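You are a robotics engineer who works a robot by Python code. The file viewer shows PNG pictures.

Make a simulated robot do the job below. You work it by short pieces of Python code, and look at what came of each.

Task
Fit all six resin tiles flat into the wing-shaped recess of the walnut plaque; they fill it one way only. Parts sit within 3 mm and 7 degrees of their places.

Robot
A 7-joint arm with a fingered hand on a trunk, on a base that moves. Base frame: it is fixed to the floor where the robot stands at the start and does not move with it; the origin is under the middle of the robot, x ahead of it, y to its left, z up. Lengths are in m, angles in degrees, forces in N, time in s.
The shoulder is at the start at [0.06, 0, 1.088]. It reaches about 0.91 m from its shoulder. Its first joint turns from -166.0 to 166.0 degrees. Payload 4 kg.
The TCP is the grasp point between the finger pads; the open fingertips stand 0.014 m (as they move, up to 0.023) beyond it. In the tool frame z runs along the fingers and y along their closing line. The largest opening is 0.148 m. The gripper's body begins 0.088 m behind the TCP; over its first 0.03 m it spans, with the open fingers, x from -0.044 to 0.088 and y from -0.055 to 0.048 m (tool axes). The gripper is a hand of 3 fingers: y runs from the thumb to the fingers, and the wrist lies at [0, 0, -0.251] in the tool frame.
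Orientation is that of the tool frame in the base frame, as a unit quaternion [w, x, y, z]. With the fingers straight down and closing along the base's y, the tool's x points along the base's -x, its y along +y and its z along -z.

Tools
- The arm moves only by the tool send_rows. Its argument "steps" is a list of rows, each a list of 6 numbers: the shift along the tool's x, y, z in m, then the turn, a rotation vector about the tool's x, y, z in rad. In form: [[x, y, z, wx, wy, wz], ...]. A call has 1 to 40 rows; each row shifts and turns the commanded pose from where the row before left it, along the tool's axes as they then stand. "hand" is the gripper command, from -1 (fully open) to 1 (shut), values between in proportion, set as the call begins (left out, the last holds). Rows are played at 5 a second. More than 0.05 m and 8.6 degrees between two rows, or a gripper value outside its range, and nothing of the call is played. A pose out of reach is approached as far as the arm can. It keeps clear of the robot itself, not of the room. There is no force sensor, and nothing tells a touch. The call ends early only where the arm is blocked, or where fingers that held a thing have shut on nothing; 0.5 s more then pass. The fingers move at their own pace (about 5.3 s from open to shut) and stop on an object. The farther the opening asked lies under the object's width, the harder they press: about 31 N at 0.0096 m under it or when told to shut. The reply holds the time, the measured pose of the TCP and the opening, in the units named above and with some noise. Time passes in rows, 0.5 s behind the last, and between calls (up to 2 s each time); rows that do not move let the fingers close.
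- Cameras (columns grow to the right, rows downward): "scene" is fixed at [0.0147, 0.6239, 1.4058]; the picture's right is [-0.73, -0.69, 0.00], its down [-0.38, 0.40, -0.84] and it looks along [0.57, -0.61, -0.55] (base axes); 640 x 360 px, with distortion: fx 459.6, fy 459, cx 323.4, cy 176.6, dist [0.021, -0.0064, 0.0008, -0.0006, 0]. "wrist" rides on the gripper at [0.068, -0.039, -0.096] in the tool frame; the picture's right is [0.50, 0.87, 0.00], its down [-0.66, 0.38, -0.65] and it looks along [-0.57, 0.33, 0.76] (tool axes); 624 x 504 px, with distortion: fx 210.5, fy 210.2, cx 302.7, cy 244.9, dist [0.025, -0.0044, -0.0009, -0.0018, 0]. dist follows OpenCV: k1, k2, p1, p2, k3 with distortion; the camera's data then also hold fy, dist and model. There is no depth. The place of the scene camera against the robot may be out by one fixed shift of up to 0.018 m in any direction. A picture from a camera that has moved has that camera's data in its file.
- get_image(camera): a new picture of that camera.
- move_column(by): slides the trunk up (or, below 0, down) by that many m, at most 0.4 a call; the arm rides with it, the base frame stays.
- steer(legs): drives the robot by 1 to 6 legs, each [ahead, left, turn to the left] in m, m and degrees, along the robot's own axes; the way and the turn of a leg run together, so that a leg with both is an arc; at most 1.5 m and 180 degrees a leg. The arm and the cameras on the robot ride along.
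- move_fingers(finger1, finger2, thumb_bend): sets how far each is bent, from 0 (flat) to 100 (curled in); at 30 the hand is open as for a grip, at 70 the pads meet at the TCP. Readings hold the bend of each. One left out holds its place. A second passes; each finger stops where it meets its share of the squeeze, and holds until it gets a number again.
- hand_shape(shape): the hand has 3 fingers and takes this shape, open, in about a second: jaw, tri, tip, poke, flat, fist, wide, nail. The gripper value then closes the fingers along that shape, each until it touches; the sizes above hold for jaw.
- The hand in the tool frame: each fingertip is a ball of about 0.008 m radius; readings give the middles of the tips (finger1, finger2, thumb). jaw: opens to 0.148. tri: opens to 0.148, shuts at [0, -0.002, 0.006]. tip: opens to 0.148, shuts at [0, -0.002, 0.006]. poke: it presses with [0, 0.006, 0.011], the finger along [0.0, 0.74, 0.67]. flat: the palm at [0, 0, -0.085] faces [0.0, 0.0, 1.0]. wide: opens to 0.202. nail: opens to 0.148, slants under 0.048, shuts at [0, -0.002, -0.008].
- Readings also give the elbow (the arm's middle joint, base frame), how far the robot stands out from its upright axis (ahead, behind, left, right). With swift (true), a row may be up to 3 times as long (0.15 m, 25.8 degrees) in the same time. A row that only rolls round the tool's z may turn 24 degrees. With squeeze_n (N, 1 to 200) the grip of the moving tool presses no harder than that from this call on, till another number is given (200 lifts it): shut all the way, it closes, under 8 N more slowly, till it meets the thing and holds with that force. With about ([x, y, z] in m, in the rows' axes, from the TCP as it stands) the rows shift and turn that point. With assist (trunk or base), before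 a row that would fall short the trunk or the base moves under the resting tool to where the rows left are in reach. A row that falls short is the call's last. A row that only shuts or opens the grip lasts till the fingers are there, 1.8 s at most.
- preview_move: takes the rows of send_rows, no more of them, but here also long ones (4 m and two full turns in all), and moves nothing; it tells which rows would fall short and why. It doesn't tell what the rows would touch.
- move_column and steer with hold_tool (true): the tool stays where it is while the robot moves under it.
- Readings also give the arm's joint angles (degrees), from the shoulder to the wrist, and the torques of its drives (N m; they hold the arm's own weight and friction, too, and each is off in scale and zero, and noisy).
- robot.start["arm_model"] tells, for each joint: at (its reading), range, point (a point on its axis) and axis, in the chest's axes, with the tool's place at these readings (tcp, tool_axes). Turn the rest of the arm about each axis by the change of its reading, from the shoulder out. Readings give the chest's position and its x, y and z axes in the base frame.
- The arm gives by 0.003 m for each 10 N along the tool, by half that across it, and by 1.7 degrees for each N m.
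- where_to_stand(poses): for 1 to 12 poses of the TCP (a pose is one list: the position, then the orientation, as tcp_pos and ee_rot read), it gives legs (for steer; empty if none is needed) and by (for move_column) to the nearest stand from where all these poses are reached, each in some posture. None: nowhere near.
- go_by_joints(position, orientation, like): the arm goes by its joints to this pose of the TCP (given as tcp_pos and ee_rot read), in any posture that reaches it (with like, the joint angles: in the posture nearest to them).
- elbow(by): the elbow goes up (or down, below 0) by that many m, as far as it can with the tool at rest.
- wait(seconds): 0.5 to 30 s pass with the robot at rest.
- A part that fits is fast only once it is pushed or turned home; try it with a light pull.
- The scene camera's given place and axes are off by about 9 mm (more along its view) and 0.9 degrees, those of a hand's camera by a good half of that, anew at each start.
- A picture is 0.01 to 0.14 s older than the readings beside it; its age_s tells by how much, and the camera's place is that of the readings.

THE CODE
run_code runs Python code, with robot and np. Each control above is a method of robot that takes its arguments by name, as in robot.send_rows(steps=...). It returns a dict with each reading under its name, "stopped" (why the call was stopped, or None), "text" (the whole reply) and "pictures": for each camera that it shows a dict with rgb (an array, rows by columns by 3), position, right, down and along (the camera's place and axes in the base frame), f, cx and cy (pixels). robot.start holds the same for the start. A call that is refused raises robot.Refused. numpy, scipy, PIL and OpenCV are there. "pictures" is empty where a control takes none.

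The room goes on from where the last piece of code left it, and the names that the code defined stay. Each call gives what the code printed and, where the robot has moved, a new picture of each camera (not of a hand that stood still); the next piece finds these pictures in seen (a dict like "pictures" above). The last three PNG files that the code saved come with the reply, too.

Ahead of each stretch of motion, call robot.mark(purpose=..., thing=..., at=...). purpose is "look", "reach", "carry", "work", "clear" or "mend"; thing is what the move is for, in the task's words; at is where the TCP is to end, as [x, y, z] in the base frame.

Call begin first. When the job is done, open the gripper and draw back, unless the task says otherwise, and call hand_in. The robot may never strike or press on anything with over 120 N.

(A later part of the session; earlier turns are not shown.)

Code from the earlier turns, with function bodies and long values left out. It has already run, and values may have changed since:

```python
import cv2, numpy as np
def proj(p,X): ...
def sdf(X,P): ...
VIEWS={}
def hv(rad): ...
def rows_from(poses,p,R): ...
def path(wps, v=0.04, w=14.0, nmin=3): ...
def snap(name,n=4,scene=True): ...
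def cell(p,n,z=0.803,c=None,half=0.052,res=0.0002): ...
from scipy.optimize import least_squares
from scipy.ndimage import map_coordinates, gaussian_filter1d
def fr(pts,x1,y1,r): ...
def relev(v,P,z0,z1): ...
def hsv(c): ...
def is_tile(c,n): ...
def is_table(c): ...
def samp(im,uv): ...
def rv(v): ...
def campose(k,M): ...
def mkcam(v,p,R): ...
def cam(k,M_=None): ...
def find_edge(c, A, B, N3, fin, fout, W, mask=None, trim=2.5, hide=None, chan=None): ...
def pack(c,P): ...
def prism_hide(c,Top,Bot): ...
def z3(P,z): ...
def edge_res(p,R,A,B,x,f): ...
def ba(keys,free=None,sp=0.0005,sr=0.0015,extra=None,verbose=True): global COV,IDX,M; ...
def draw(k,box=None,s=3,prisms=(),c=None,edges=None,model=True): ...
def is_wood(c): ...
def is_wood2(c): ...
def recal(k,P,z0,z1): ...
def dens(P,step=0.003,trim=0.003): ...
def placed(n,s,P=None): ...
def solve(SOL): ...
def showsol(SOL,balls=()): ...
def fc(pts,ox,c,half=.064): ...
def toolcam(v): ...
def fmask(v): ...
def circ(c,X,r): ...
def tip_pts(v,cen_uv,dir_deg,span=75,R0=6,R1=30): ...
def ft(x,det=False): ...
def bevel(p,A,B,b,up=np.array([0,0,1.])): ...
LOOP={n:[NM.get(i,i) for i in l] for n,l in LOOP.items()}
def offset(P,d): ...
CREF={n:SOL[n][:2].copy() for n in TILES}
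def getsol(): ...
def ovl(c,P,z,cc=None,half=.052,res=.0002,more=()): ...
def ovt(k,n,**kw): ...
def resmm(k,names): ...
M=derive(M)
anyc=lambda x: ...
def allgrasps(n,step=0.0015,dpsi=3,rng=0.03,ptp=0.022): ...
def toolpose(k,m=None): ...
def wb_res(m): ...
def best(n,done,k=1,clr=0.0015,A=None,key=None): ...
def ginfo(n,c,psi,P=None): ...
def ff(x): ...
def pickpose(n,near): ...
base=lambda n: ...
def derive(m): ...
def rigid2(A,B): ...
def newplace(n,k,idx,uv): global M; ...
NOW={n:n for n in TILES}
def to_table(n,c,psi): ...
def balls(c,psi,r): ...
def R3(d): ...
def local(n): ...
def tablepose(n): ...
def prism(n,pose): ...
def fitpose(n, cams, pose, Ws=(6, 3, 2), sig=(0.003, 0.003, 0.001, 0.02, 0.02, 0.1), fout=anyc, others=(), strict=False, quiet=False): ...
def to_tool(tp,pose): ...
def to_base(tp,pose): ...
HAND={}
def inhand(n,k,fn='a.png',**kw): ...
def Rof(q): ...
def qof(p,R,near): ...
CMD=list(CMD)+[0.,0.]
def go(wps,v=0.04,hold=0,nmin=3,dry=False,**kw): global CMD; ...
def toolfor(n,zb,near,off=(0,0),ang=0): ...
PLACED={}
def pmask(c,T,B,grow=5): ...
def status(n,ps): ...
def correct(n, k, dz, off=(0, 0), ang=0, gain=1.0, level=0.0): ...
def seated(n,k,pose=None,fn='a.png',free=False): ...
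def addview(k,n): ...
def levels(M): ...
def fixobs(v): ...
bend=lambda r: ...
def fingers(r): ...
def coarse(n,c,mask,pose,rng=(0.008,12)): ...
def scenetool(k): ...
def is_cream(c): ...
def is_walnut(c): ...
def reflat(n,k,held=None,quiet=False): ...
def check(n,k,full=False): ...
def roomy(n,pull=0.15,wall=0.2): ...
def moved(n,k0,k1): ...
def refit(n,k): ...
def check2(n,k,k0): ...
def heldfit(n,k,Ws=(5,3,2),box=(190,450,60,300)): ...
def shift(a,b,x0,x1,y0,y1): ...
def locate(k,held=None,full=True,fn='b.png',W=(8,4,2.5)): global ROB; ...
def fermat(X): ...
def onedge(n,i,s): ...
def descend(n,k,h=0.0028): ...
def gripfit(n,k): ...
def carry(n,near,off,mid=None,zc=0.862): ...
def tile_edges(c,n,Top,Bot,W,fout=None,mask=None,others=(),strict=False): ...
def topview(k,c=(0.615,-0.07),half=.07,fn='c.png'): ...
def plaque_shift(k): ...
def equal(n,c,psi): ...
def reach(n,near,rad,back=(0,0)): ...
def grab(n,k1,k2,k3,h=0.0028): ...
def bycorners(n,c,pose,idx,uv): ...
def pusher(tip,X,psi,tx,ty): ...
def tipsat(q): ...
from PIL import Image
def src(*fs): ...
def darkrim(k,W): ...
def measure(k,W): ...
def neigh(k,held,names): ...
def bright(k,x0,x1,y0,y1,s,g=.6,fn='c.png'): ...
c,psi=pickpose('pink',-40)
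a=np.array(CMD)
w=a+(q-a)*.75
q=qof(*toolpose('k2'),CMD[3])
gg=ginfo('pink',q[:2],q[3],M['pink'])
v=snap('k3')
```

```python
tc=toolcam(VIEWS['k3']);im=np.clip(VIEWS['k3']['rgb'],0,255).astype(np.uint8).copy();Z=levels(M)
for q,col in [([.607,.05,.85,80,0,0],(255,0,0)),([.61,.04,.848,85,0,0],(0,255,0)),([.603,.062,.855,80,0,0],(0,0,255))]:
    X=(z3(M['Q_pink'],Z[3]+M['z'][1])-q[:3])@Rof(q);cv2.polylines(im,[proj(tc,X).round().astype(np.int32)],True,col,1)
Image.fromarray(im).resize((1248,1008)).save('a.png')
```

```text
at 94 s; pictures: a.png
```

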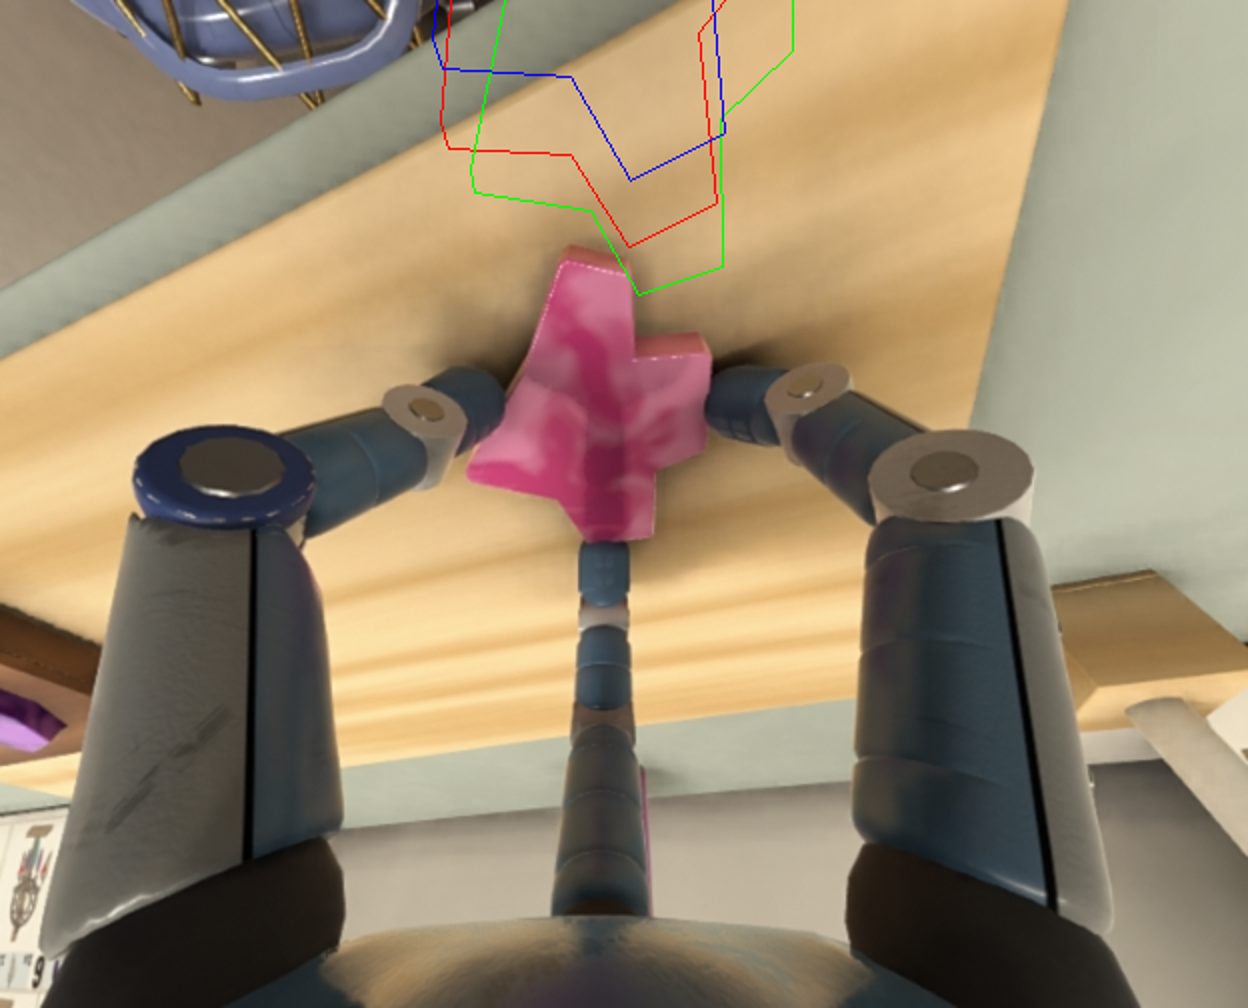

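```python
a=np.array(CMD);q=np.array([.614,.03,.853,86,0,0])
w1=a+(q-a)*.02;w1[2]=.834;w2=a+(q-a)*.5;w2[2]=.86
robot.mark(purpose='carry',thing='pink resin tile',at=[0.633,-0.030,0.834])
go([w1,w2,q],v=.035);del NOW['pink']
check('pink','k4',True);moved('pink','k3','k4')
neigh('k4','pink',['purple','blue','teal','orange'])
topview('k4',(0.625,-0.03),.06)
```

```text
rows 21 cmd [0.614, 0.03, 0.853, 86.0, 0.0, 0.0]
t 98.3 stop None tcp [0.6135, 0.0309, 0.8527] psi 85.7 z [ 0.  0. -1.] w 0.051 bend [54.0, 53.0, 54.0] 
 tips [[0.0331, 0.019, 0.0066], [-0.0349, 0.0198, 0.0061], [0.0, -0.0377, 0.006]] 
 q [27.4, 36.9, 35.3, 115.6, -34.2, 38.1, -145.4] tau [-0.47, -13.48, 2.72, -3.2, -0.07, -0.06, 0.01] chest [0.1408, 0.0204, 1.0884]
pink change mm/deg [ 0.38  0.06  0.22 -0.69 -0.92 -0.03] +- [0.06 0.07 0.13 0.23 0.21 0.08] n 21 med 0.07 max 0.66
 tips: off the side [5.8 6.4 5.8] height [11.  12.4 11.4] tile up in tool [-0.0122  0.0119 -0.9999]
he [  1.38  -1.08   6.88 -10.78  -3.66  -2.7 ] +- [0.17 0.47 0.54 0.58 0.6  0.67]
sc [-17.99   6.75   9.31   6.14   8.96   9.23] +- [1.02 1.06 0.93 1.33 1.03 0.98]
z [789.9   13.08 809.47   4.11  -0.24] +- [0.75 0.16 0.73 0.07 0.23]
bev [0.68 0.8 ] +- [0.19 0.25]
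gap [0.4  0.07 0.67] +- [0.05 0.1  0.05]
bias [-0.11  0.1  -0.04 -0.19 -0.07 -0.04 -0.03 -0.05]
k4 34 med 0.045 rms 0.06 [-0.2 -0.4  0.6  0.1 -0.7  0.9]
tool [ 0.6146  0.0308  0.853  85.8373  0.0149  0.0664] -cmd [ 0.64  0.82  0.05 -0.16  0.01  0.07]
pink: off [-18.54  60.09] turn -8.21 up [-0.012  0.016  1.   ] bottom over floor 29.3..31.0 wall -28.52 purple -17.11
moved in hand px,px,deg [ 0.11 -0.03  0.01  0.65]
purple: off [ 0.21 -0.31] turn -0.26 up [0. 0. 1.] bottom over floor 0.0..0.0 wall 1.15 blue 0.60
blue: off [ 0.1  -0.09] turn 1.56 up [ 0. -0.  1.] bottom over floor 0.0..0.0 wall 0.50 teal 0.07 purple 0.74
teal: off [-0.    0.49] turn 0.04 up [ 0. -0.  1.] bottom over floor 0.0..0.0 wall 1.02 orange 0.65 green 0.57 blue 0.20
orange need at least one array to concatenate
at 98 s; pictures: scene, wrist, a.png, b.png, c.png
```

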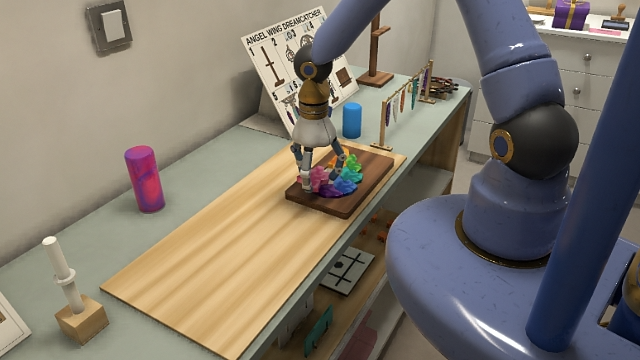

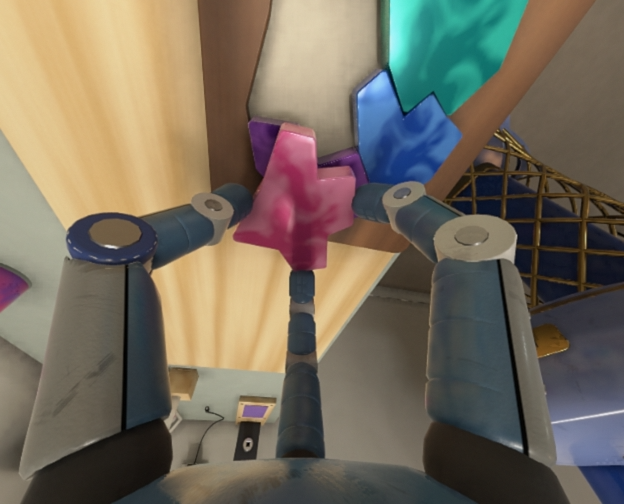

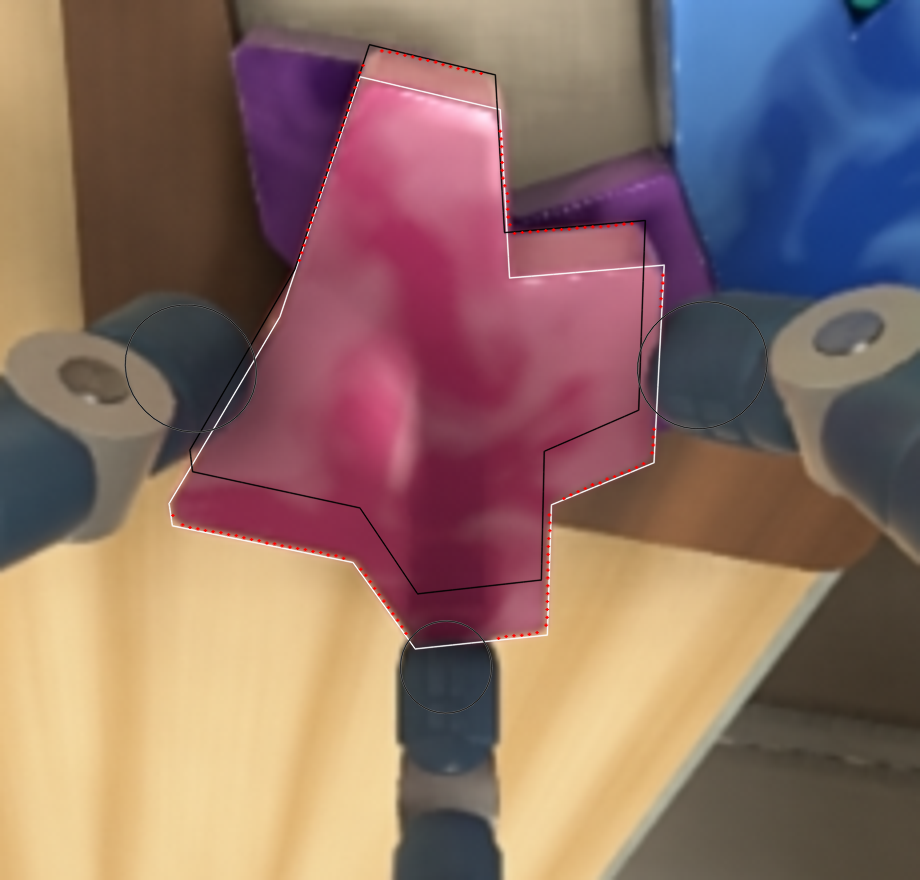

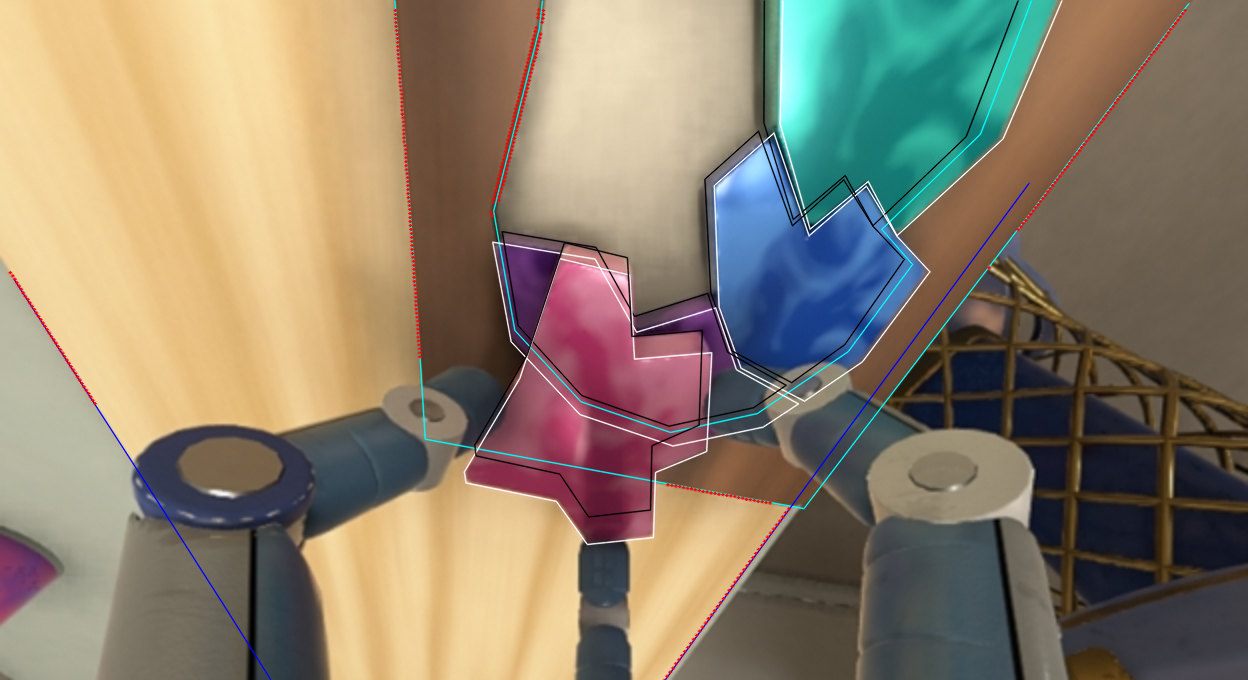

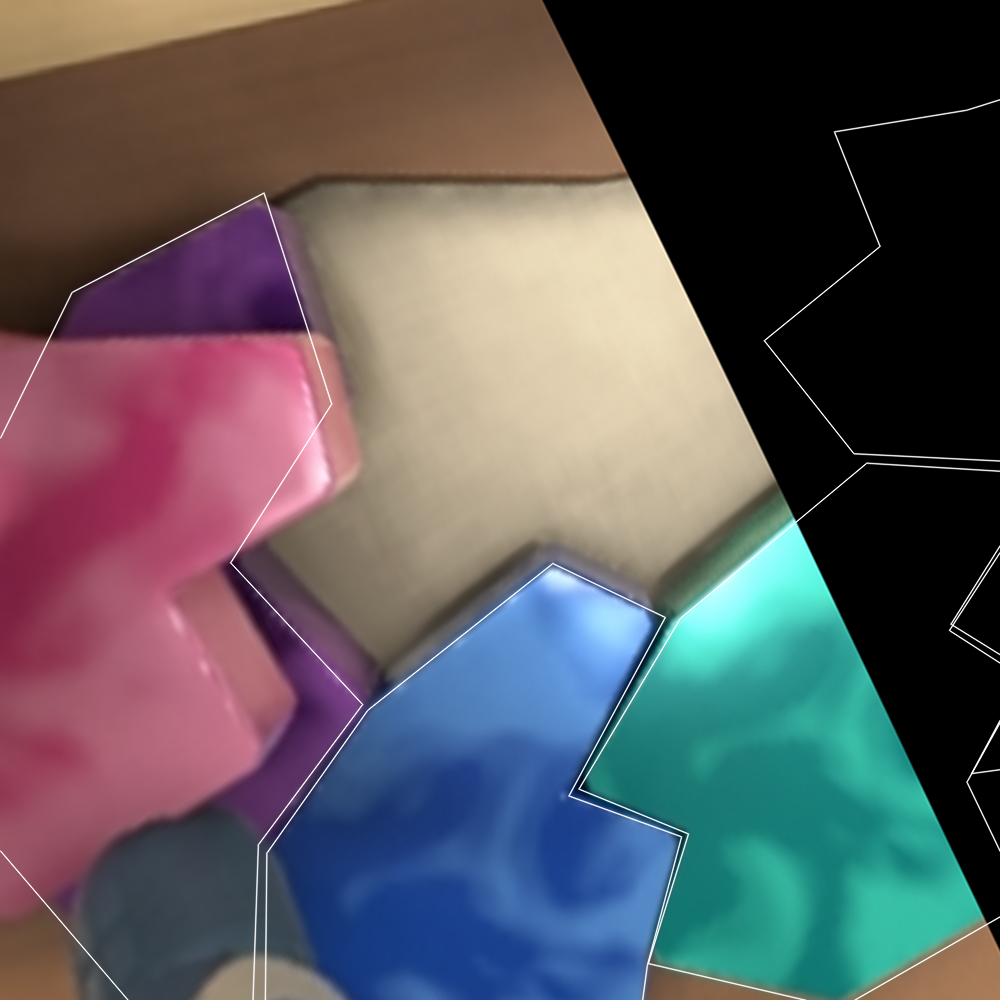

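```python
def toolfor2(n,zb,near,off,ang,up):
    up=np.r_[up,1.];up/=np.linalg.norm(up);Rt=rv(np.cross([0,0,1.],up))@R3(ang);R=Rt@HAND[n][1].T
    return qof(np.r_[CREF[n]+off,zb]-R@HAND[n][0],R,near)
# joint fit of the tile in the hand from both pictures
HAND['pink'],_=fitpose('pink',[(toolcam(VIEWS[k]),VIEWS[k]['fm']) for k in('k3','k4')],HAND['pink'],Ws=(3,2),sig=(1e-3,1e-3,.5e-3,.01,.01,.03))
Z=levels(M);UP=np.array([.025,-.008])
q=toolfor2('pink',Z[3]+.0178,95,np.array([.0003,.0003]),0,UP);q[:2]-=[.0005,.0006];print(q)
a=np.array(CMD);w=a+(q-a)*.8;w[2]=q[2]+.006
go([w,q],v=.02,nmin=5)
check('pink','k5',True);moved('pink','k4','k5')
neigh('k5','pink',['purple','blue','teal','green','orange'])
topview('k5',(0.625,-0.04),.06)
```

```text
pink change mm/deg [-0.13 -0.02 -0.12  0.28  0.18 -0.11] +- [0.06 0.06 0.11 0.18 0.17 0.07] n 42 med 0.14 max 0.62
[ 0.63278185 -0.03090407  0.8411878  94.16023022  0.96946372  2.12493298]
rows 6 cmd [0.6328, -0.0309, 0.8412, 94.1602, 0.9695, 2.1249]
t 99.9 stop None tcp [0.6304, -0.0296, 0.8425] psi 93.95 z [-0.0429  0.0127 -0.999 ] w 0.051 bend [54.0, 53.0, 54.0] 
 tips [[0.0331, 0.019, 0.0066], [-0.0349, 0.0198, 0.0061], [0.0, -0.0377, 0.006]] 
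 q [35.8, 42.8, 37.0, 108.6, -35.7, 43.4, -162.2] tau [-0.66, -14.38, 3.39, -3.6, -0.07, 0.0, 0.0] chest [0.141, 0.0203, 1.0884]
pink change mm/deg [ 0.2  -0.02  0.36  0.11  0.06 -0.01] +- [0.07 0.08 0.14 0.24 0.22 0.09] n 21 med 0.12 max 0.64
 tips: off the side [5.8 6.6 5.7] height [10.8 11.8 11. ] tile up in tool [-0.0078  0.0105 -0.9999]
he [  1.36  -1.07   6.88 -10.71  -3.72  -2.69] +- [0.17 0.47 0.54 0.56 0.6  0.66]
sc [-18.03   6.74   9.32   6.12   9.02   9.21] +- [1.02 1.06 0.93 1.33 1.03 0.98]
z [789.87  13.08 809.46   4.11  -0.23] +- [0.75 0.16 0.73 0.07 0.23]
bev [0.69 0.8 ] +- [0.19 0.25]
gap [0.4  0.07 0.66] +- [0.05 0.1  0.05]
bias [-0.11  0.1  -0.05 -0.19 -0.07 -0.04 -0.03 -0.05]
k5 18 med 0.022 rms 0.02 [ 0.2  0.1  0.5  0.2 -0.5 -0.3]
tool [ 0.6329 -0.0304  0.8422 93.9961  0.8155  2.3189] -cmd [ 0.14  0.48  1.03 -0.16 -0.15  0.19]
pink: off [0.12 0.11] turn -0.16 up [ 0.029 -0.007  1.   ] bottom over floor 18.1..20.5 wall 0.92 orange 0.19 teal 1.02 blue 0.59 purple 0.68
moved in hand px,px,deg [ 0.2  -0.11 -0.01  0.75]
purple: off [ 0.38 -0.9 ] turn 0.06 up [-0.  0.  1.] bottom over floor -0.0..-0.0 wall 1.18 blue -0.14
blue: off [ 0.47 -0.25] turn 0.96 up [ 0. -0.  1.] bottom over floor -0.0..-0.0 wall 0.62 teal 0.00 purple 0.73
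teal: off [ 1.7  -1.04] turn -0.85 up [ 0. -0.  1.] bottom over floor -0.0..-0.0 wall -0.36 orange -0.89 green -1.43 blue 0.77
green: off [0.19 0.9 ] turn -0.04 up [0. 0. 1.] bottom over floor 0.0..0.0 wall 1.38 orange 0.11 teal -0.90
orange: off [0.21 0.61] turn -0.35 up [-0. -0.  1.] bottom over floor -0.0..-0.0 wall 0.58 green 0.96 teal 1.45
at 100 s; pictures: scene, wrist, a.png, b.png, c.png
```

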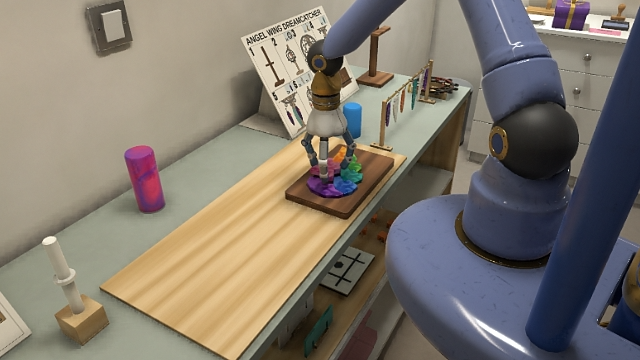

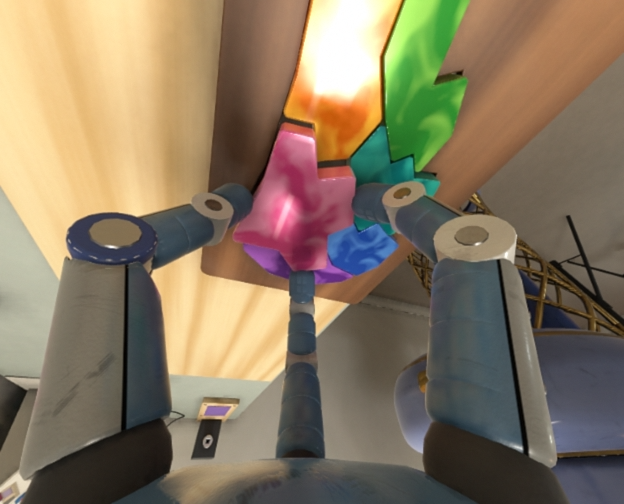

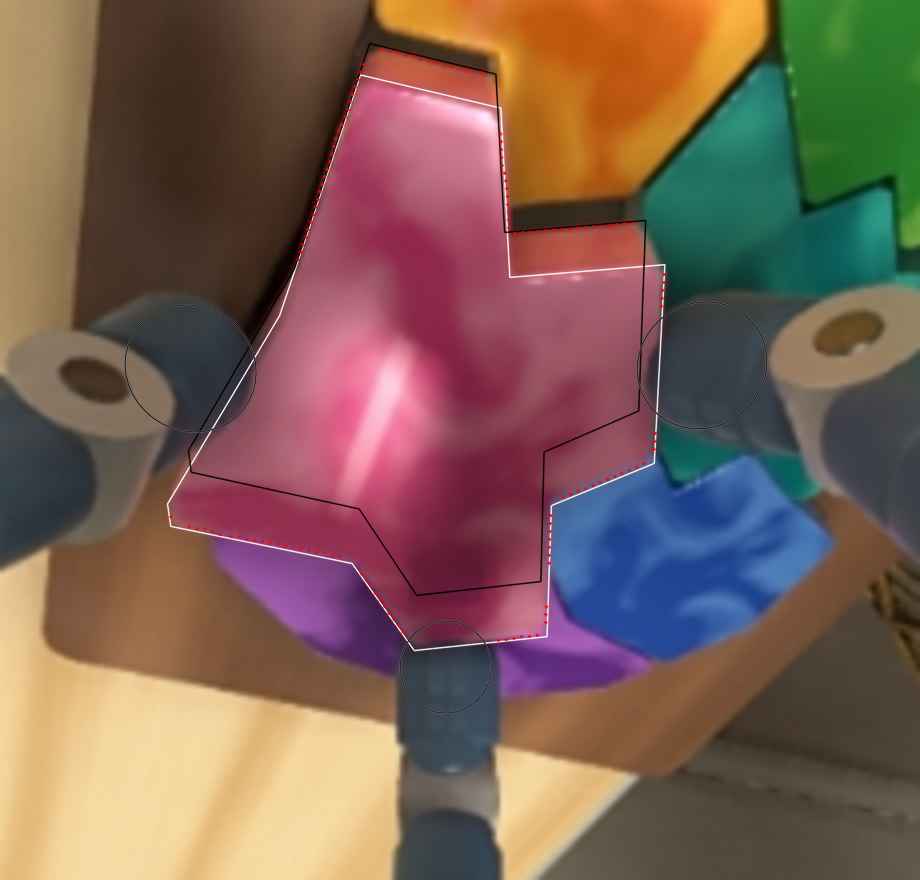

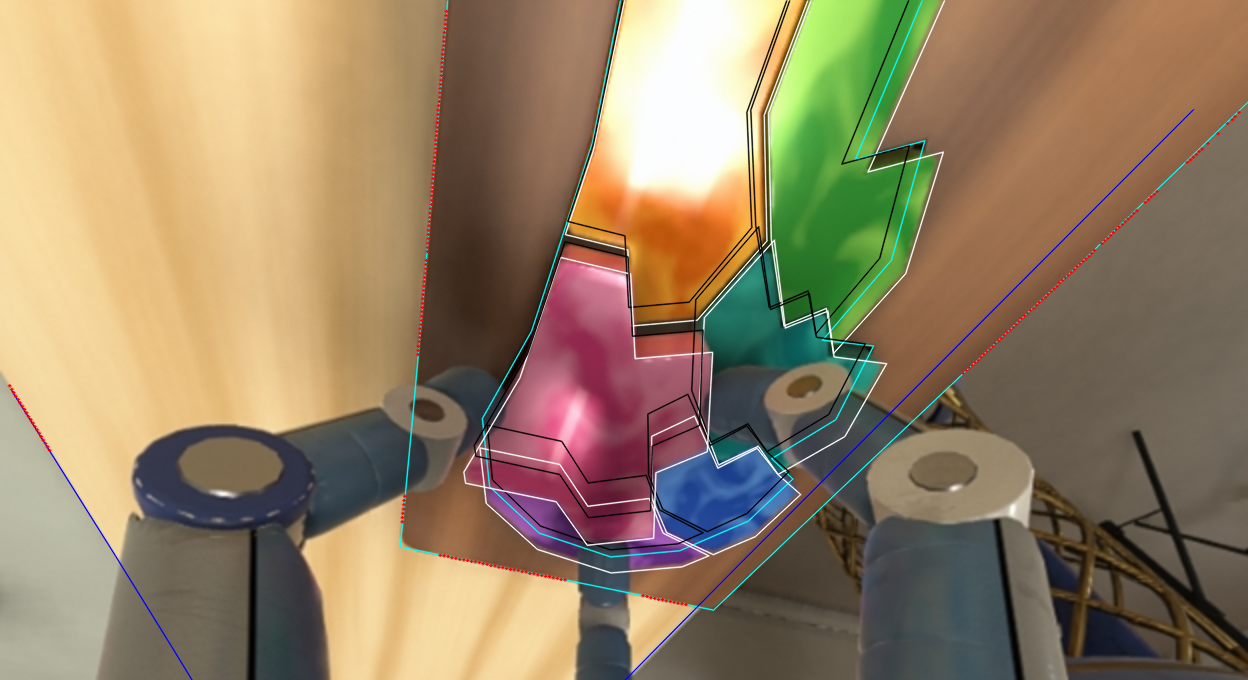

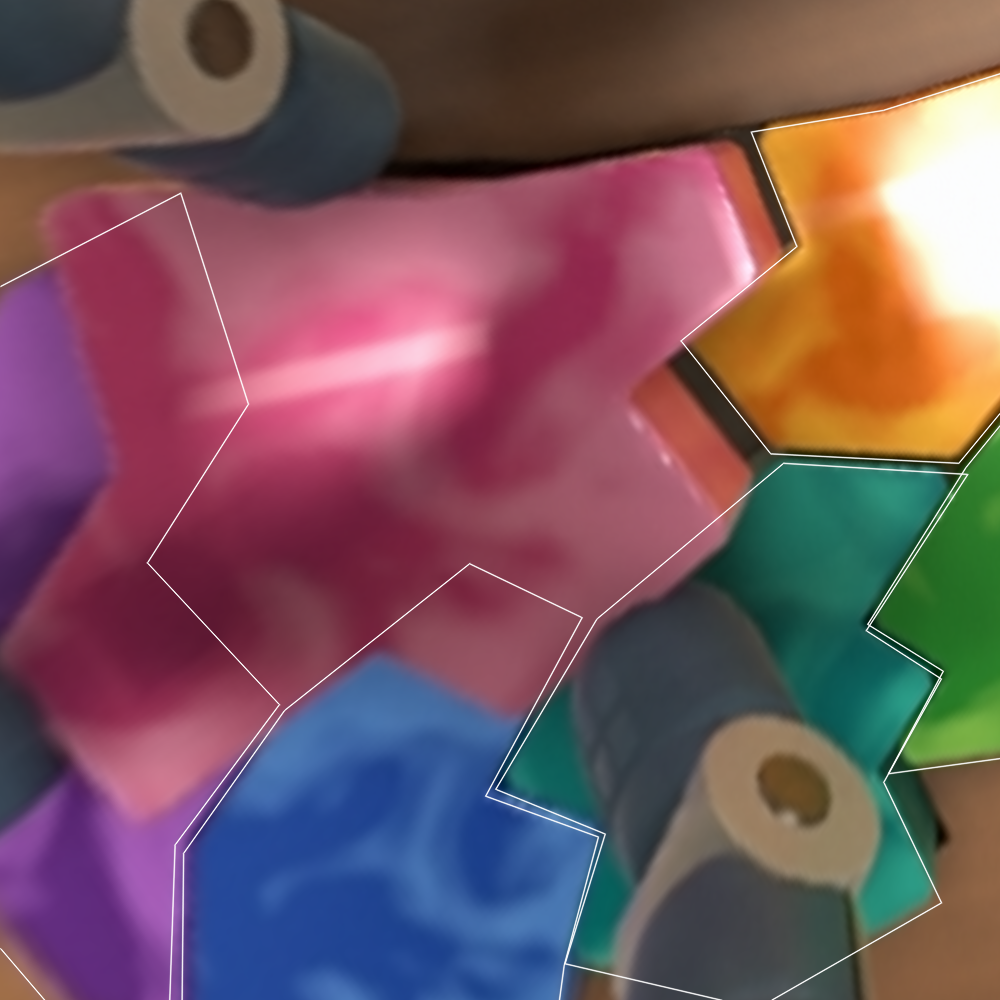

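```python
def plc(n,x,dz=0): return (np.r_[CREF[n]+x[:2]*1e-3,levels(M)[3]+dz],R3(x[2]))
def xof(n): p,R=PLACED[n];return np.r_[(p[:2]-CREF[n])*1e3,np.degrees(np.arctan2(R[1,0],R[0,0]))]
def pedges(k,held,hp,names,W=2):
    v=VIEWS[k];c=cam(k);m=v['fm'].copy();E=[];Z=levels(M)
    if held: m|=pmask(toolcam(v),*prism(held,hp))
    for n in names:
        T,B=prism(n,plc(n,xof(n)));L=LOOP[n]
        for i in range(len(T)):
            j=(i+1)%len(T);N3=np.cross([0,0,1.],T[j]-T[i]);N3/=np.linalg.norm(N3)
            if (c['position']-T[i])@N3>-.001: continue
            P=find_edge(c,T[i],T[j],N3,lambda x:x.min(1)<185,anyc,W,m)
            if P is not None and len(P)>5: E.append((n,i,1,P))
    v['pe']=E;v['po']=[(n,i,x,w) for n,i,lv,P in E for x,w in pack(c,P)]
NM=['orange','green','teal','blue','purple']
def joint(ks,names=NM,freetiles=True,verbose=True):
    x0=np.array([xof(n) for n in names]);Z=levels(M)
    def un(y):
        m=dict(M)
        for a,k in enumerate(ks): m['d_'+k]=y[6*a:6*a+6]*1e-3
        t=y[6*len(ks):];return m,(x0+t[:-2].reshape(-1,3) if freetiles else x0),(t[-2:] if freetiles else JB)
    def raw(y):
        m,X,(dz,b)=un(y);TT={n:prism(n,plc(n,X[a],dz*1e-3))[0] for a,n in enumerate(names)};out=[]
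        for k in ks:
            p,R=campose(k,m);v=VIEWS[k];o=[e for e in v['obs'] if e[0] in('rim','rec','plq','brd')]
            A=np.array([np.r_[M[n][i],Z[lv]] for n,i,lv,x,w in o]);B=np.array([np.r_[M[n][(i+1)%len(M[n])],Z[lv]] for n,i,lv,x,w in o])
            bi=np.array([M['bias'][{'rec':1,'plq':2,'brd':3,'rim':1}[e[0]]] for e in o])
            r1=(edge_res(p,R,A,B,np.array([e[3] for e in o]),v['f'])-bi)*np.array([e[4]*(.5 if e[0]=='brd' else .7) for e in o])
            o=[e for e in v['po'] if e[0] in names];A=np.array([TT[n][i] for n,i,x,w in o]);B=np.array([TT[n][(i+1)%len(TT[n])] for n,i,x,w in o]);A,B=bevel(p,A,B,np.full(len(A),M['bev'][1]))
            r2=(edge_res(p,R,A,B,np.array([e[2] for e in o]),v['f'])-M['bias'][0]-b)*np.array([e[3] for e in o]);out.append((r1,r2))
        return out
    def f(y):
        r=np.concatenate([np.r_[a,b] for a,b in raw(y)])/.2;n=6*len(ks)
        return np.r_[np.sign(r)*np.sqrt(2*np.log1p(r*r/2)),y[:n]/np.tile([.8,.8,.8,1.5,1.5,1.5],len(ks)),(y[n:]/np.r_[np.tile([.6,.6,1.],len(names)),.4,.3] if freetiles else [])]
    y0=np.r_[np.concatenate([M['d_'+k] for k in ks])*1e3,np.full(3*len(names)+2,1e-3) if freetiles else []]
    r=least_squares(f,y0);m,X,e=un(r.x);sd=np.sqrt(np.diag(np.linalg.inv(r.jac.T@r.jac)))
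    for k,(a,b) in zip(ks,raw(r.x)):
        print(k,(M['d_'+k]*1e3).round(1),'->',(m['d_'+k]*1e3).round(1),len(a),np.median(np.abs(a)).round(2),len(b),np.median(np.abs(b)).round(2));M['d_'+k]=m['d_'+k]
    if freetiles:
        for a,n in enumerate(names): print(n,X[a].round(2),'+-',sd[6*len(ks)+3*a:][:3].round(2));PLACED[n]=plc(n,X[a])
        print('dz,bias',e.round(2),sd[-2:].round(2))
    return e
JB=np.zeros(2);KS={'p4':'purple','p5':'purple','p6':'purple','p7':None,'k4':'pink','k5':'pink'}
for it in range(2):
    for k,h in KS.items(): pedges(k,h,HAND.get(h),[n for n in NM if n!=h])
    JB=joint(list(KS))
status('pink',to_base(toolpose('k5'),HAND['pink']));TG=roomy('pink',.05)
pr=[prism(n,p) for n,p in PLACED.items()]
draw('k5',(200,500,0,310),4,[],edges=VIEWS['k5']['pe'],model=False).save('a.png')
draw('k4',(220,540,0,260),4,[],edges=VIEWS['k4']['pe'],model=False).save('b.png')
draw('p7',(180,400,170,370),5,[],edges=VIEWS['p7']['pe'],model=False).save('c.png')
```

```text
p4 [ 0.5 -0.2  0.3 -0.2  0.7  1.4] -> [ 0.6 -0.1  0.3 -0.2  1.   1.7] 28 0.02 24 0.09
p5 [-0.1  0.   0.8  1.  -0.3  0.2] -> [-0.1 -0.3  0.8  1.5  0.3  0.2] 25 0.02 24 0.09
p6 [-0.5 -0.4  0.3  0.8  0.7  0.3] -> [-0.5 -0.6  0.2  0.8  1.1  0.7] 26 0.04 26 0.05
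p7 [-0.4 -0.3  0.3  1.2  0.7  0.3] -> [-0.4 -0.7  0.2  1.   1.2  0.3] 28 0.03 40 0.07
k4 [-0.2 -0.4  0.6  0.2 -0.6  0.9] -> [-0.1 -0.5  0.7 -0.2 -0.3  0.8] 34 0.03 22 0.15
k5 [ 0.2  0.1  0.5  0.2 -0.5 -0.3] -> [0.3 0.4 0.8 0.  0.  1.2] 18 0.07 34 0.13
orange [-0.17  1.09 -0.96] +- [0.12 0.23 0.18]
green [0.11 0.91 0.13] +- [0.11 0.24 0.15]
teal [-0.22  0.17 -0.73] +- [0.1  0.17 0.18]
blue [-0.03 -0.04  1.87] +- [0.09 0.14 0.15]
purple [-0.12 -0.35  0.41] +- [0.1  0.15 0.13]
dz,bias [-0.27  0.24] [0.17 0.09]
p4 [ 0.6 -0.1  0.3 -0.2  1.   1.7] -> [ 0.6 -0.1  0.3 -0.1  1.   1.7] 28 0.03 26 0.09
p5 [-0.1 -0.3  0.8  1.5  0.3  0.2] -> [-0.  -0.3  0.8  1.5  0.4  0.3] 25 0.02 26 0.07
p6 [-0.5 -0.6  0.2  0.8  1.1  0.7] -> [-0.5 -0.7  0.2  0.8  1.1  1. ] 26 0.04 26 0.06
p7 [-0.4 -0.7  0.2  1.   1.2  0.3] -> [-0.4 -1.   0.2  1.3  1.   0.8] 28 0.03 40 0.05
k4 [-0.1 -0.5  0.7 -0.2 -0.3  0.8] -> [-0.1 -0.4  0.6 -0.1 -0.2  0.6] 34 0.03 22 0.19
k5 [0.3 0.4 0.8 0.  0.  1.2] -> [ 0.2  0.3  0.8  0.1 -0.2  0.8] 18 0.06 34 0.14
orange [-0.04  1.18 -0.68] +- [0.11 0.23 0.14]
green [0.07 0.98 0.03] +- [0.11 0.24 0.15]
teal [-0.13  0.32 -0.92] +- [0.09 0.17 0.17]
blue [0.05 0.04 1.89] +- [0.09 0.15 0.12]
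purple [-0.14 -0.46  0.46] +- [0.11 0.16 0.13]
dz,bias [-0.08  0.14] [0.15 0.08]
pink: off [0.04 0.3 ] turn -0.10 up [ 0.029 -0.007  1.   ] bottom over floor 18.4..20.8 wall 0.93 orange -0.37 teal 0.86 blue 0.00 purple 0.09
roomy [0.2  0.45 0.27]
pink: off [0.2  0.45] turn 0.27 up [0. 0. 1.] bottom over floor 0.0..0.0 wall 0.69 orange -0.07 teal 1.03 blue 0.11 purple 0.12
at 100 s; pictures: a.png, b.png, c.png
```

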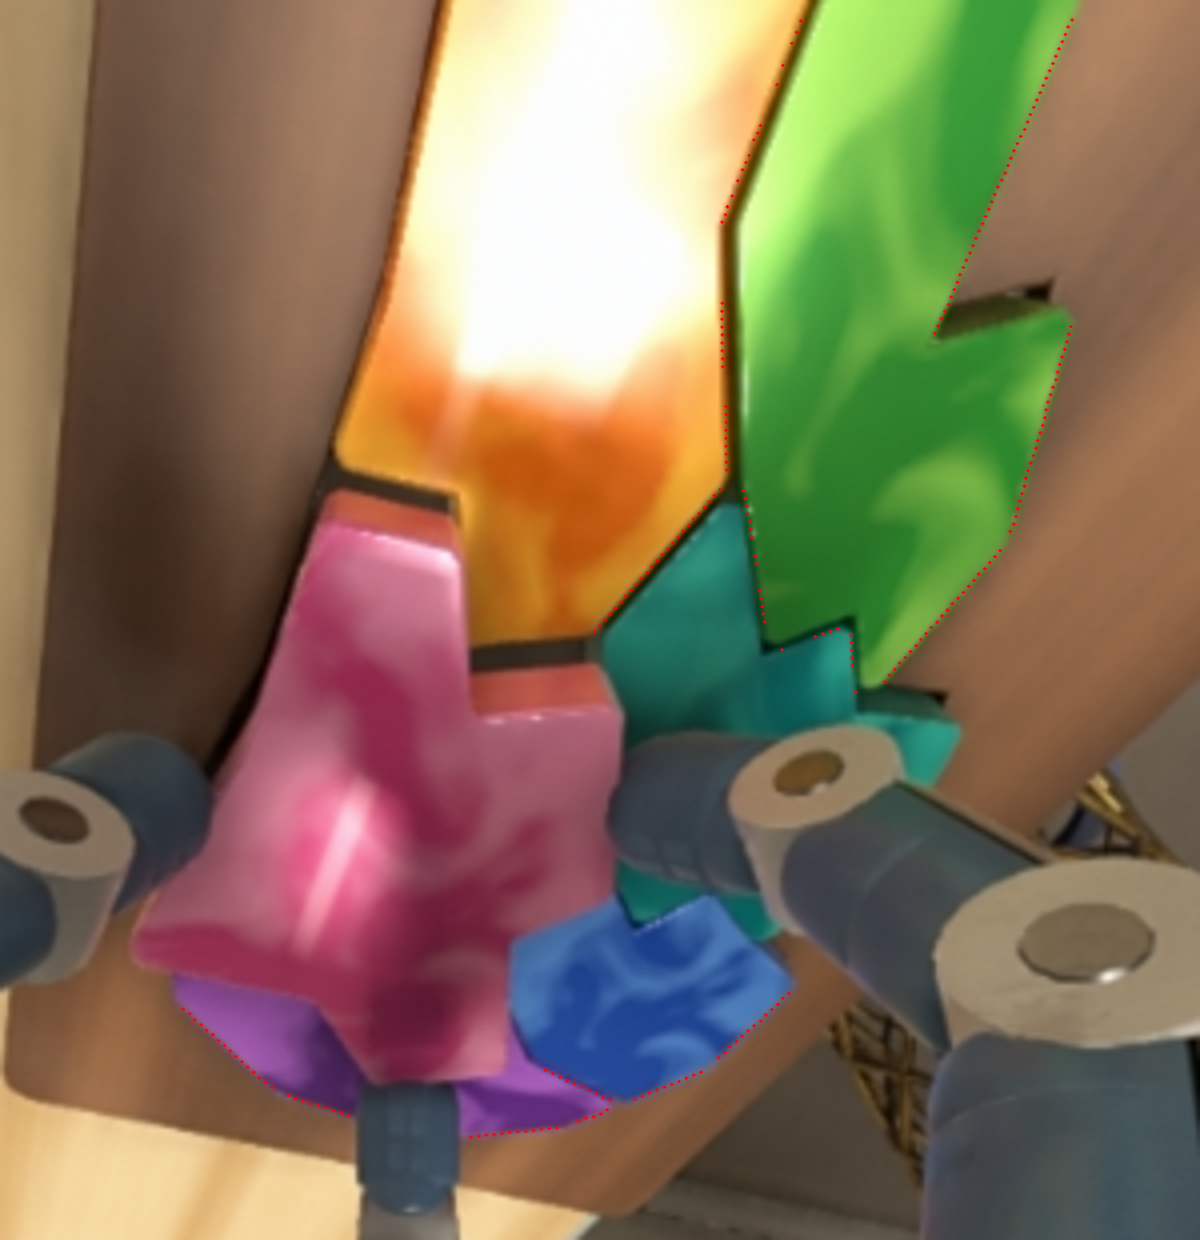

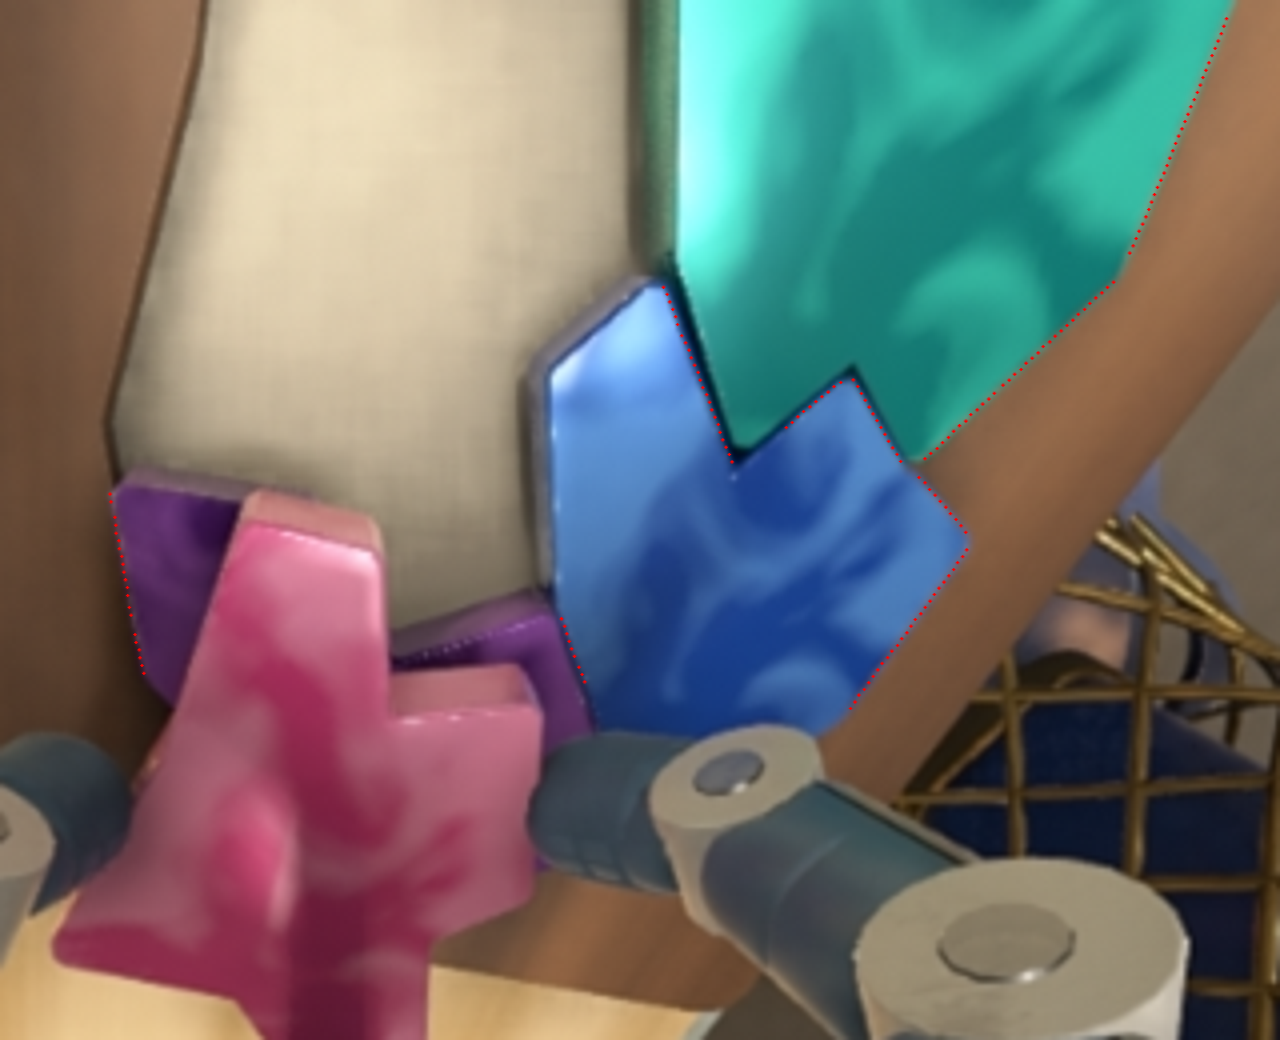

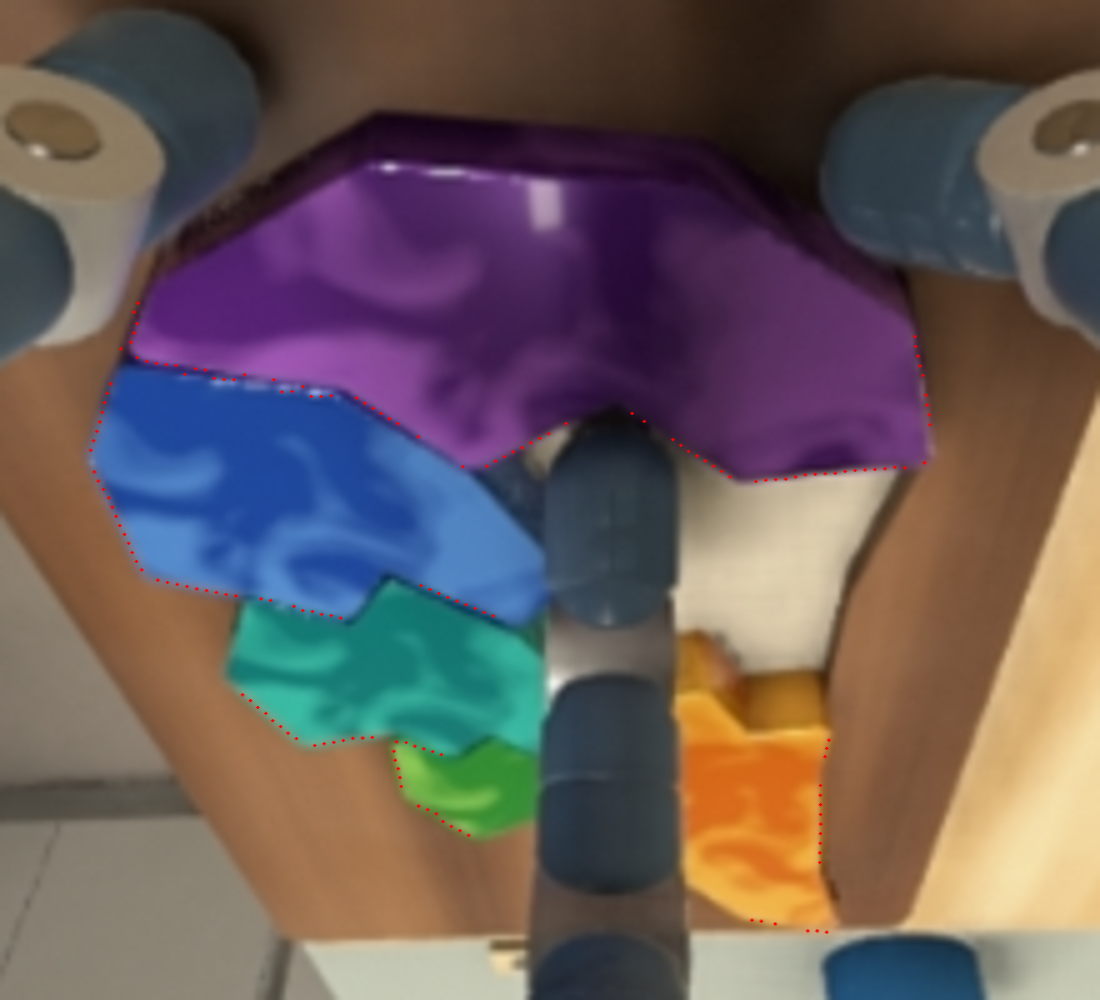

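```python
def cedge(c,A,B,N3,mask,two,dout=4.,din=3.,trim=3.):
    # N3 points into the near tile
    a,b=proj(c,[A,B]);L=np.linalg.norm(b-a)
    if not np.isfinite(L) or L<2*trim+3 or L>900: return None
    t=np.arange(trim,L-trim,1.)/L;X=A+t[:,None]*(B-A);uv=proj(c,X);tg=(b-a)/L;nn=np.array([-tg[1],tg[0]])
    if nn@(proj(c,[X[0]+N3*.001])[0]-uv[0])>0: nn=-nn
    s=np.arange(-din,dout+.01,.25);out=[]
    for p in uv:
        G=p+s[:,None]*nn
        if G.min()<1 or G[:,0].max()>622 or G[:,1].max()>502: continue
        if mask[G[:,1].round().astype(int),G[:,0].round().astype(int)].any(): continue
        C=np.stack([map_coordinates(c['rgb'][...,h],[G[:,1],G[:,0]],order=1,output=float) for h in range(3)],1);ci=C[:3].mean(0);co=C[-3:].mean(0)
        if ci.min()>170 or np.linalg.norm(ci-co)<25: continue
        al=np.linalg.lstsq(np.c_[ci,co],C.T,rcond=None)[0][0] if two else (C-co)@(ci-co)/((ci-co)@(ci-co))
        i=np.argmax(al<.5)
        if i==0: continue
        x=s[i-1]+.25*(al[i-1]-.5)/(al[i-1]-al[i])
        if abs(x)<2.2: out.append(p+x*nn)
    return np.array(out) if len(out)>5 else None
def pedges(k,held,hp,names,W=2):
    v=VIEWS[k];c=cam(k);m=v['fm'].copy();E=[]
    if held: m|=pmask(toolcam(v),*prism(held,hp),1)
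    for n in names:
        T,B=prism(n,plc(n,xof(n)))
        for i in range(len(T)):
            j=(i+1)%len(T);N3=np.cross([0,0,1.],T[j]-T[i]);N3/=np.linalg.norm(N3)
            if (c['position']-T[i])@N3>-.001: continue
            o=((T[i]+T[j])/2-N3*.003)[None,:2];two=any(sdf(o,prism(q,PLACED[q])[0][:,:2])[0]<0 for q in names if q!=n)
            P=cedge(c,T[i],T[j],N3,m,two,5. if two else 3.)
            if P is not None: E.append((n,i,1,P))
    v['pe']=E;v['po']=[(n,i,x,w) for n,i,lv,P in E for x,w in pack(c,P)]
for it in range(3):
    for k,h in KS.items(): pedges(k,h,HAND.get(h),[n for n in NM if n!=h])
    JB=joint(list(KS))
status('pink',to_base(toolpose('k5'),HAND['pink']));TG=roomy('pink',.05)
for n in NM: status(n,PLACED[n])
draw('k5',(200,500,0,310),4,[],edges=VIEWS['k5']['pe'],model=False).save('a.png')
draw('p7',(180,400,170,370),5,[],edges=VIEWS['p7']['pe'],model=False).save('c.png')
```

```text
p4 [ 0.6 -0.1  0.3 -0.1  1.   1.7] -> [ 0.6 -0.1  0.3 -0.1  1.1  2. ] 28 0.03 24 0.11
p5 [-0.  -0.3  0.8  1.5  0.4  0.3] -> [-0.1 -0.3  0.8  1.5  0.3  0.5] 25 0.03 26 0.11
p6 [-0.5 -0.7  0.2  0.8  1.1  1. ] -> [-0.5 -0.8  0.3  1.1  1.3  1. ] 26 0.04 26 0.09
p7 [-0.4 -1.   0.2  1.3  1.   0.8] -> [-0.4 -1.   0.3  1.8  1.   0.8] 28 0.03 40 0.1
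k4 [-0.1 -0.4  0.6 -0.1 -0.2  0.6] -> [-0.1 -0.3  0.6 -0.1 -0.2  0.9] 34 0.03 24 0.11
k5 [ 0.2  0.3  0.8  0.1 -0.2  0.8] -> [ 0.1  0.2  0.7  0.3 -0.5  0.4] 18 0.06 38 0.13
orange [ 0.24  0.93 -0.69] +- [0.1  0.21 0.16]
green [ 0.    1.14 -0.25] +- [0.11 0.25 0.16]
teal [-0.1   0.5  -0.65] +- [0.1  0.17 0.17]
blue [0.03 0.1  2.09] +- [0.09 0.14 0.11]
purple [-0.12 -0.53  0.5 ] +- [0.1  0.16 0.14]
dz,bias [ 0.18 -0.01] [0.16 0.08]
p4 [ 0.6 -0.1  0.3 -0.1  1.1  2. ] -> [ 0.6 -0.1  0.3 -0.1  1.1  1.9] 28 0.03 26 0.11
p5 [-0.1 -0.3  0.8  1.5  0.3  0.5] -> [-0.1 -0.3  0.8  1.5  0.3  0.5] 25 0.03 26 0.11
p6 [-0.5 -0.8  0.3  1.1  1.3  1. ] -> [-0.5 -0.8  0.3  1.1  1.3  1. ] 26 0.04 26 0.1
p7 [-0.4 -1.   0.3  1.8  1.   0.8] -> [-0.4 -1.   0.3  1.7  1.   0.8] 28 0.03 40 0.09
k4 [-0.1 -0.3  0.6 -0.1 -0.2  0.9] -> [-0.1 -0.3  0.7 -0.2 -0.2  1. ] 34 0.03 24 0.12
k5 [ 0.1  0.2  0.7  0.3 -0.5  0.4] -> [ 0.1  0.3  0.7  0.3 -0.4  0.3] 18 0.05 38 0.12
orange [ 0.22  0.88 -0.78] +- [0.1  0.21 0.15]
green [ 0.01  1.17 -0.25] +- [0.11 0.25 0.16]
teal [-0.08  0.53 -0.41] +- [0.09 0.17 0.16]
blue [0.02 0.1  2.06] +- [0.09 0.15 0.12]
purple [-0.12 -0.55  0.54] +- [0.1  0.16 0.13]
dz,bias [ 0.17 -0.  ] [0.15 0.07]
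p4 [ 0.6 -0.1  0.3 -0.1  1.1  1.9] -> [ 0.6 -0.1  0.3 -0.1  1.1  2. ] 28 0.03 26 0.11
p5 [-0.1 -0.3  0.8  1.5  0.3  0.5] -> [-0.1 -0.3  0.8  1.4  0.3  0.4] 25 0.03 28 0.11
p6 [-0.5 -0.8  0.3  1.1  1.3  1. ] -> [-0.5 -0.8  0.3  1.1  1.3  1. ] 26 0.04 26 0.11
p7 [-0.4 -1.   0.3  1.7  1.   0.8] -> [-0.4 -1.   0.3  1.7  1.   0.8] 28 0.03 40 0.09
k4 [-0.1 -0.3  0.7 -0.2 -0.2  1. ] -> [-0.1 -0.3  0.6 -0.2 -0.2  0.9] 34 0.03 24 0.1
k5 [ 0.1  0.3  0.7  0.3 -0.4  0.3] -> [ 0.1  0.3  0.7  0.3 -0.4  0.3] 18 0.06 38 0.13
orange [ 0.23  0.9  -0.77] +- [0.1  0.2  0.15]
green [-0.    1.19 -0.26] +- [0.11 0.25 0.16]
teal [-0.07  0.53 -0.39] +- [0.09 0.17 0.16]
blue [0.02 0.11 2.08] +- [0.09 0.14 0.11]
purple [-0.12 -0.55  0.55] +- [0.1  0.16 0.13]
dz,bias [ 0.18 -0.01] [0.15 0.07]
pink: off [0.   0.26] turn -0.13 up [ 0.029 -0.007  1.   ] bottom over floor 18.3..20.7 wall 0.97 orange -0.53 teal 0.67 blue -0.16 purple 0.05
roomy [0.38 0.33 0.38]
pink: off [0.38 0.33] turn 0.38 up [0. 0. 1.] bottom over floor 0.0..0.0 wall 0.45 orange 0.00 teal 0.93 blue 0.03 purple 0.16
orange: off [0.23 0.9 ] turn -0.77 up [ 0. -0.  1.] bottom over floor 0.0..0.0 wall 0.21 green 0.77 teal 1.46
green: off [-0.    1.19] turn -0.26 up [ 0. -0.  1.] bottom over floor 0.0..0.0 wall 1.35 orange 0.77 teal -0.12
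teal: off [-0.07  0.53] turn -0.39 up [ 0. -0.  1.] bottom over floor 0.0..0.0 wall 0.91 orange 1.45 green -0.12 blue -0.04
blue: off [0.02 0.11] turn 2.08 up [0. 0. 1.] bottom over floor 0.0..0.0 wall 0.50 teal -0.10 purple -0.22
purple: off [-0.12 -0.55] turn 0.55 up [0. 0. 1.] bottom over floor 0.0..0.0 wall 1.15 blue -0.20
at 100 s; pictures: a.png, c.png
```

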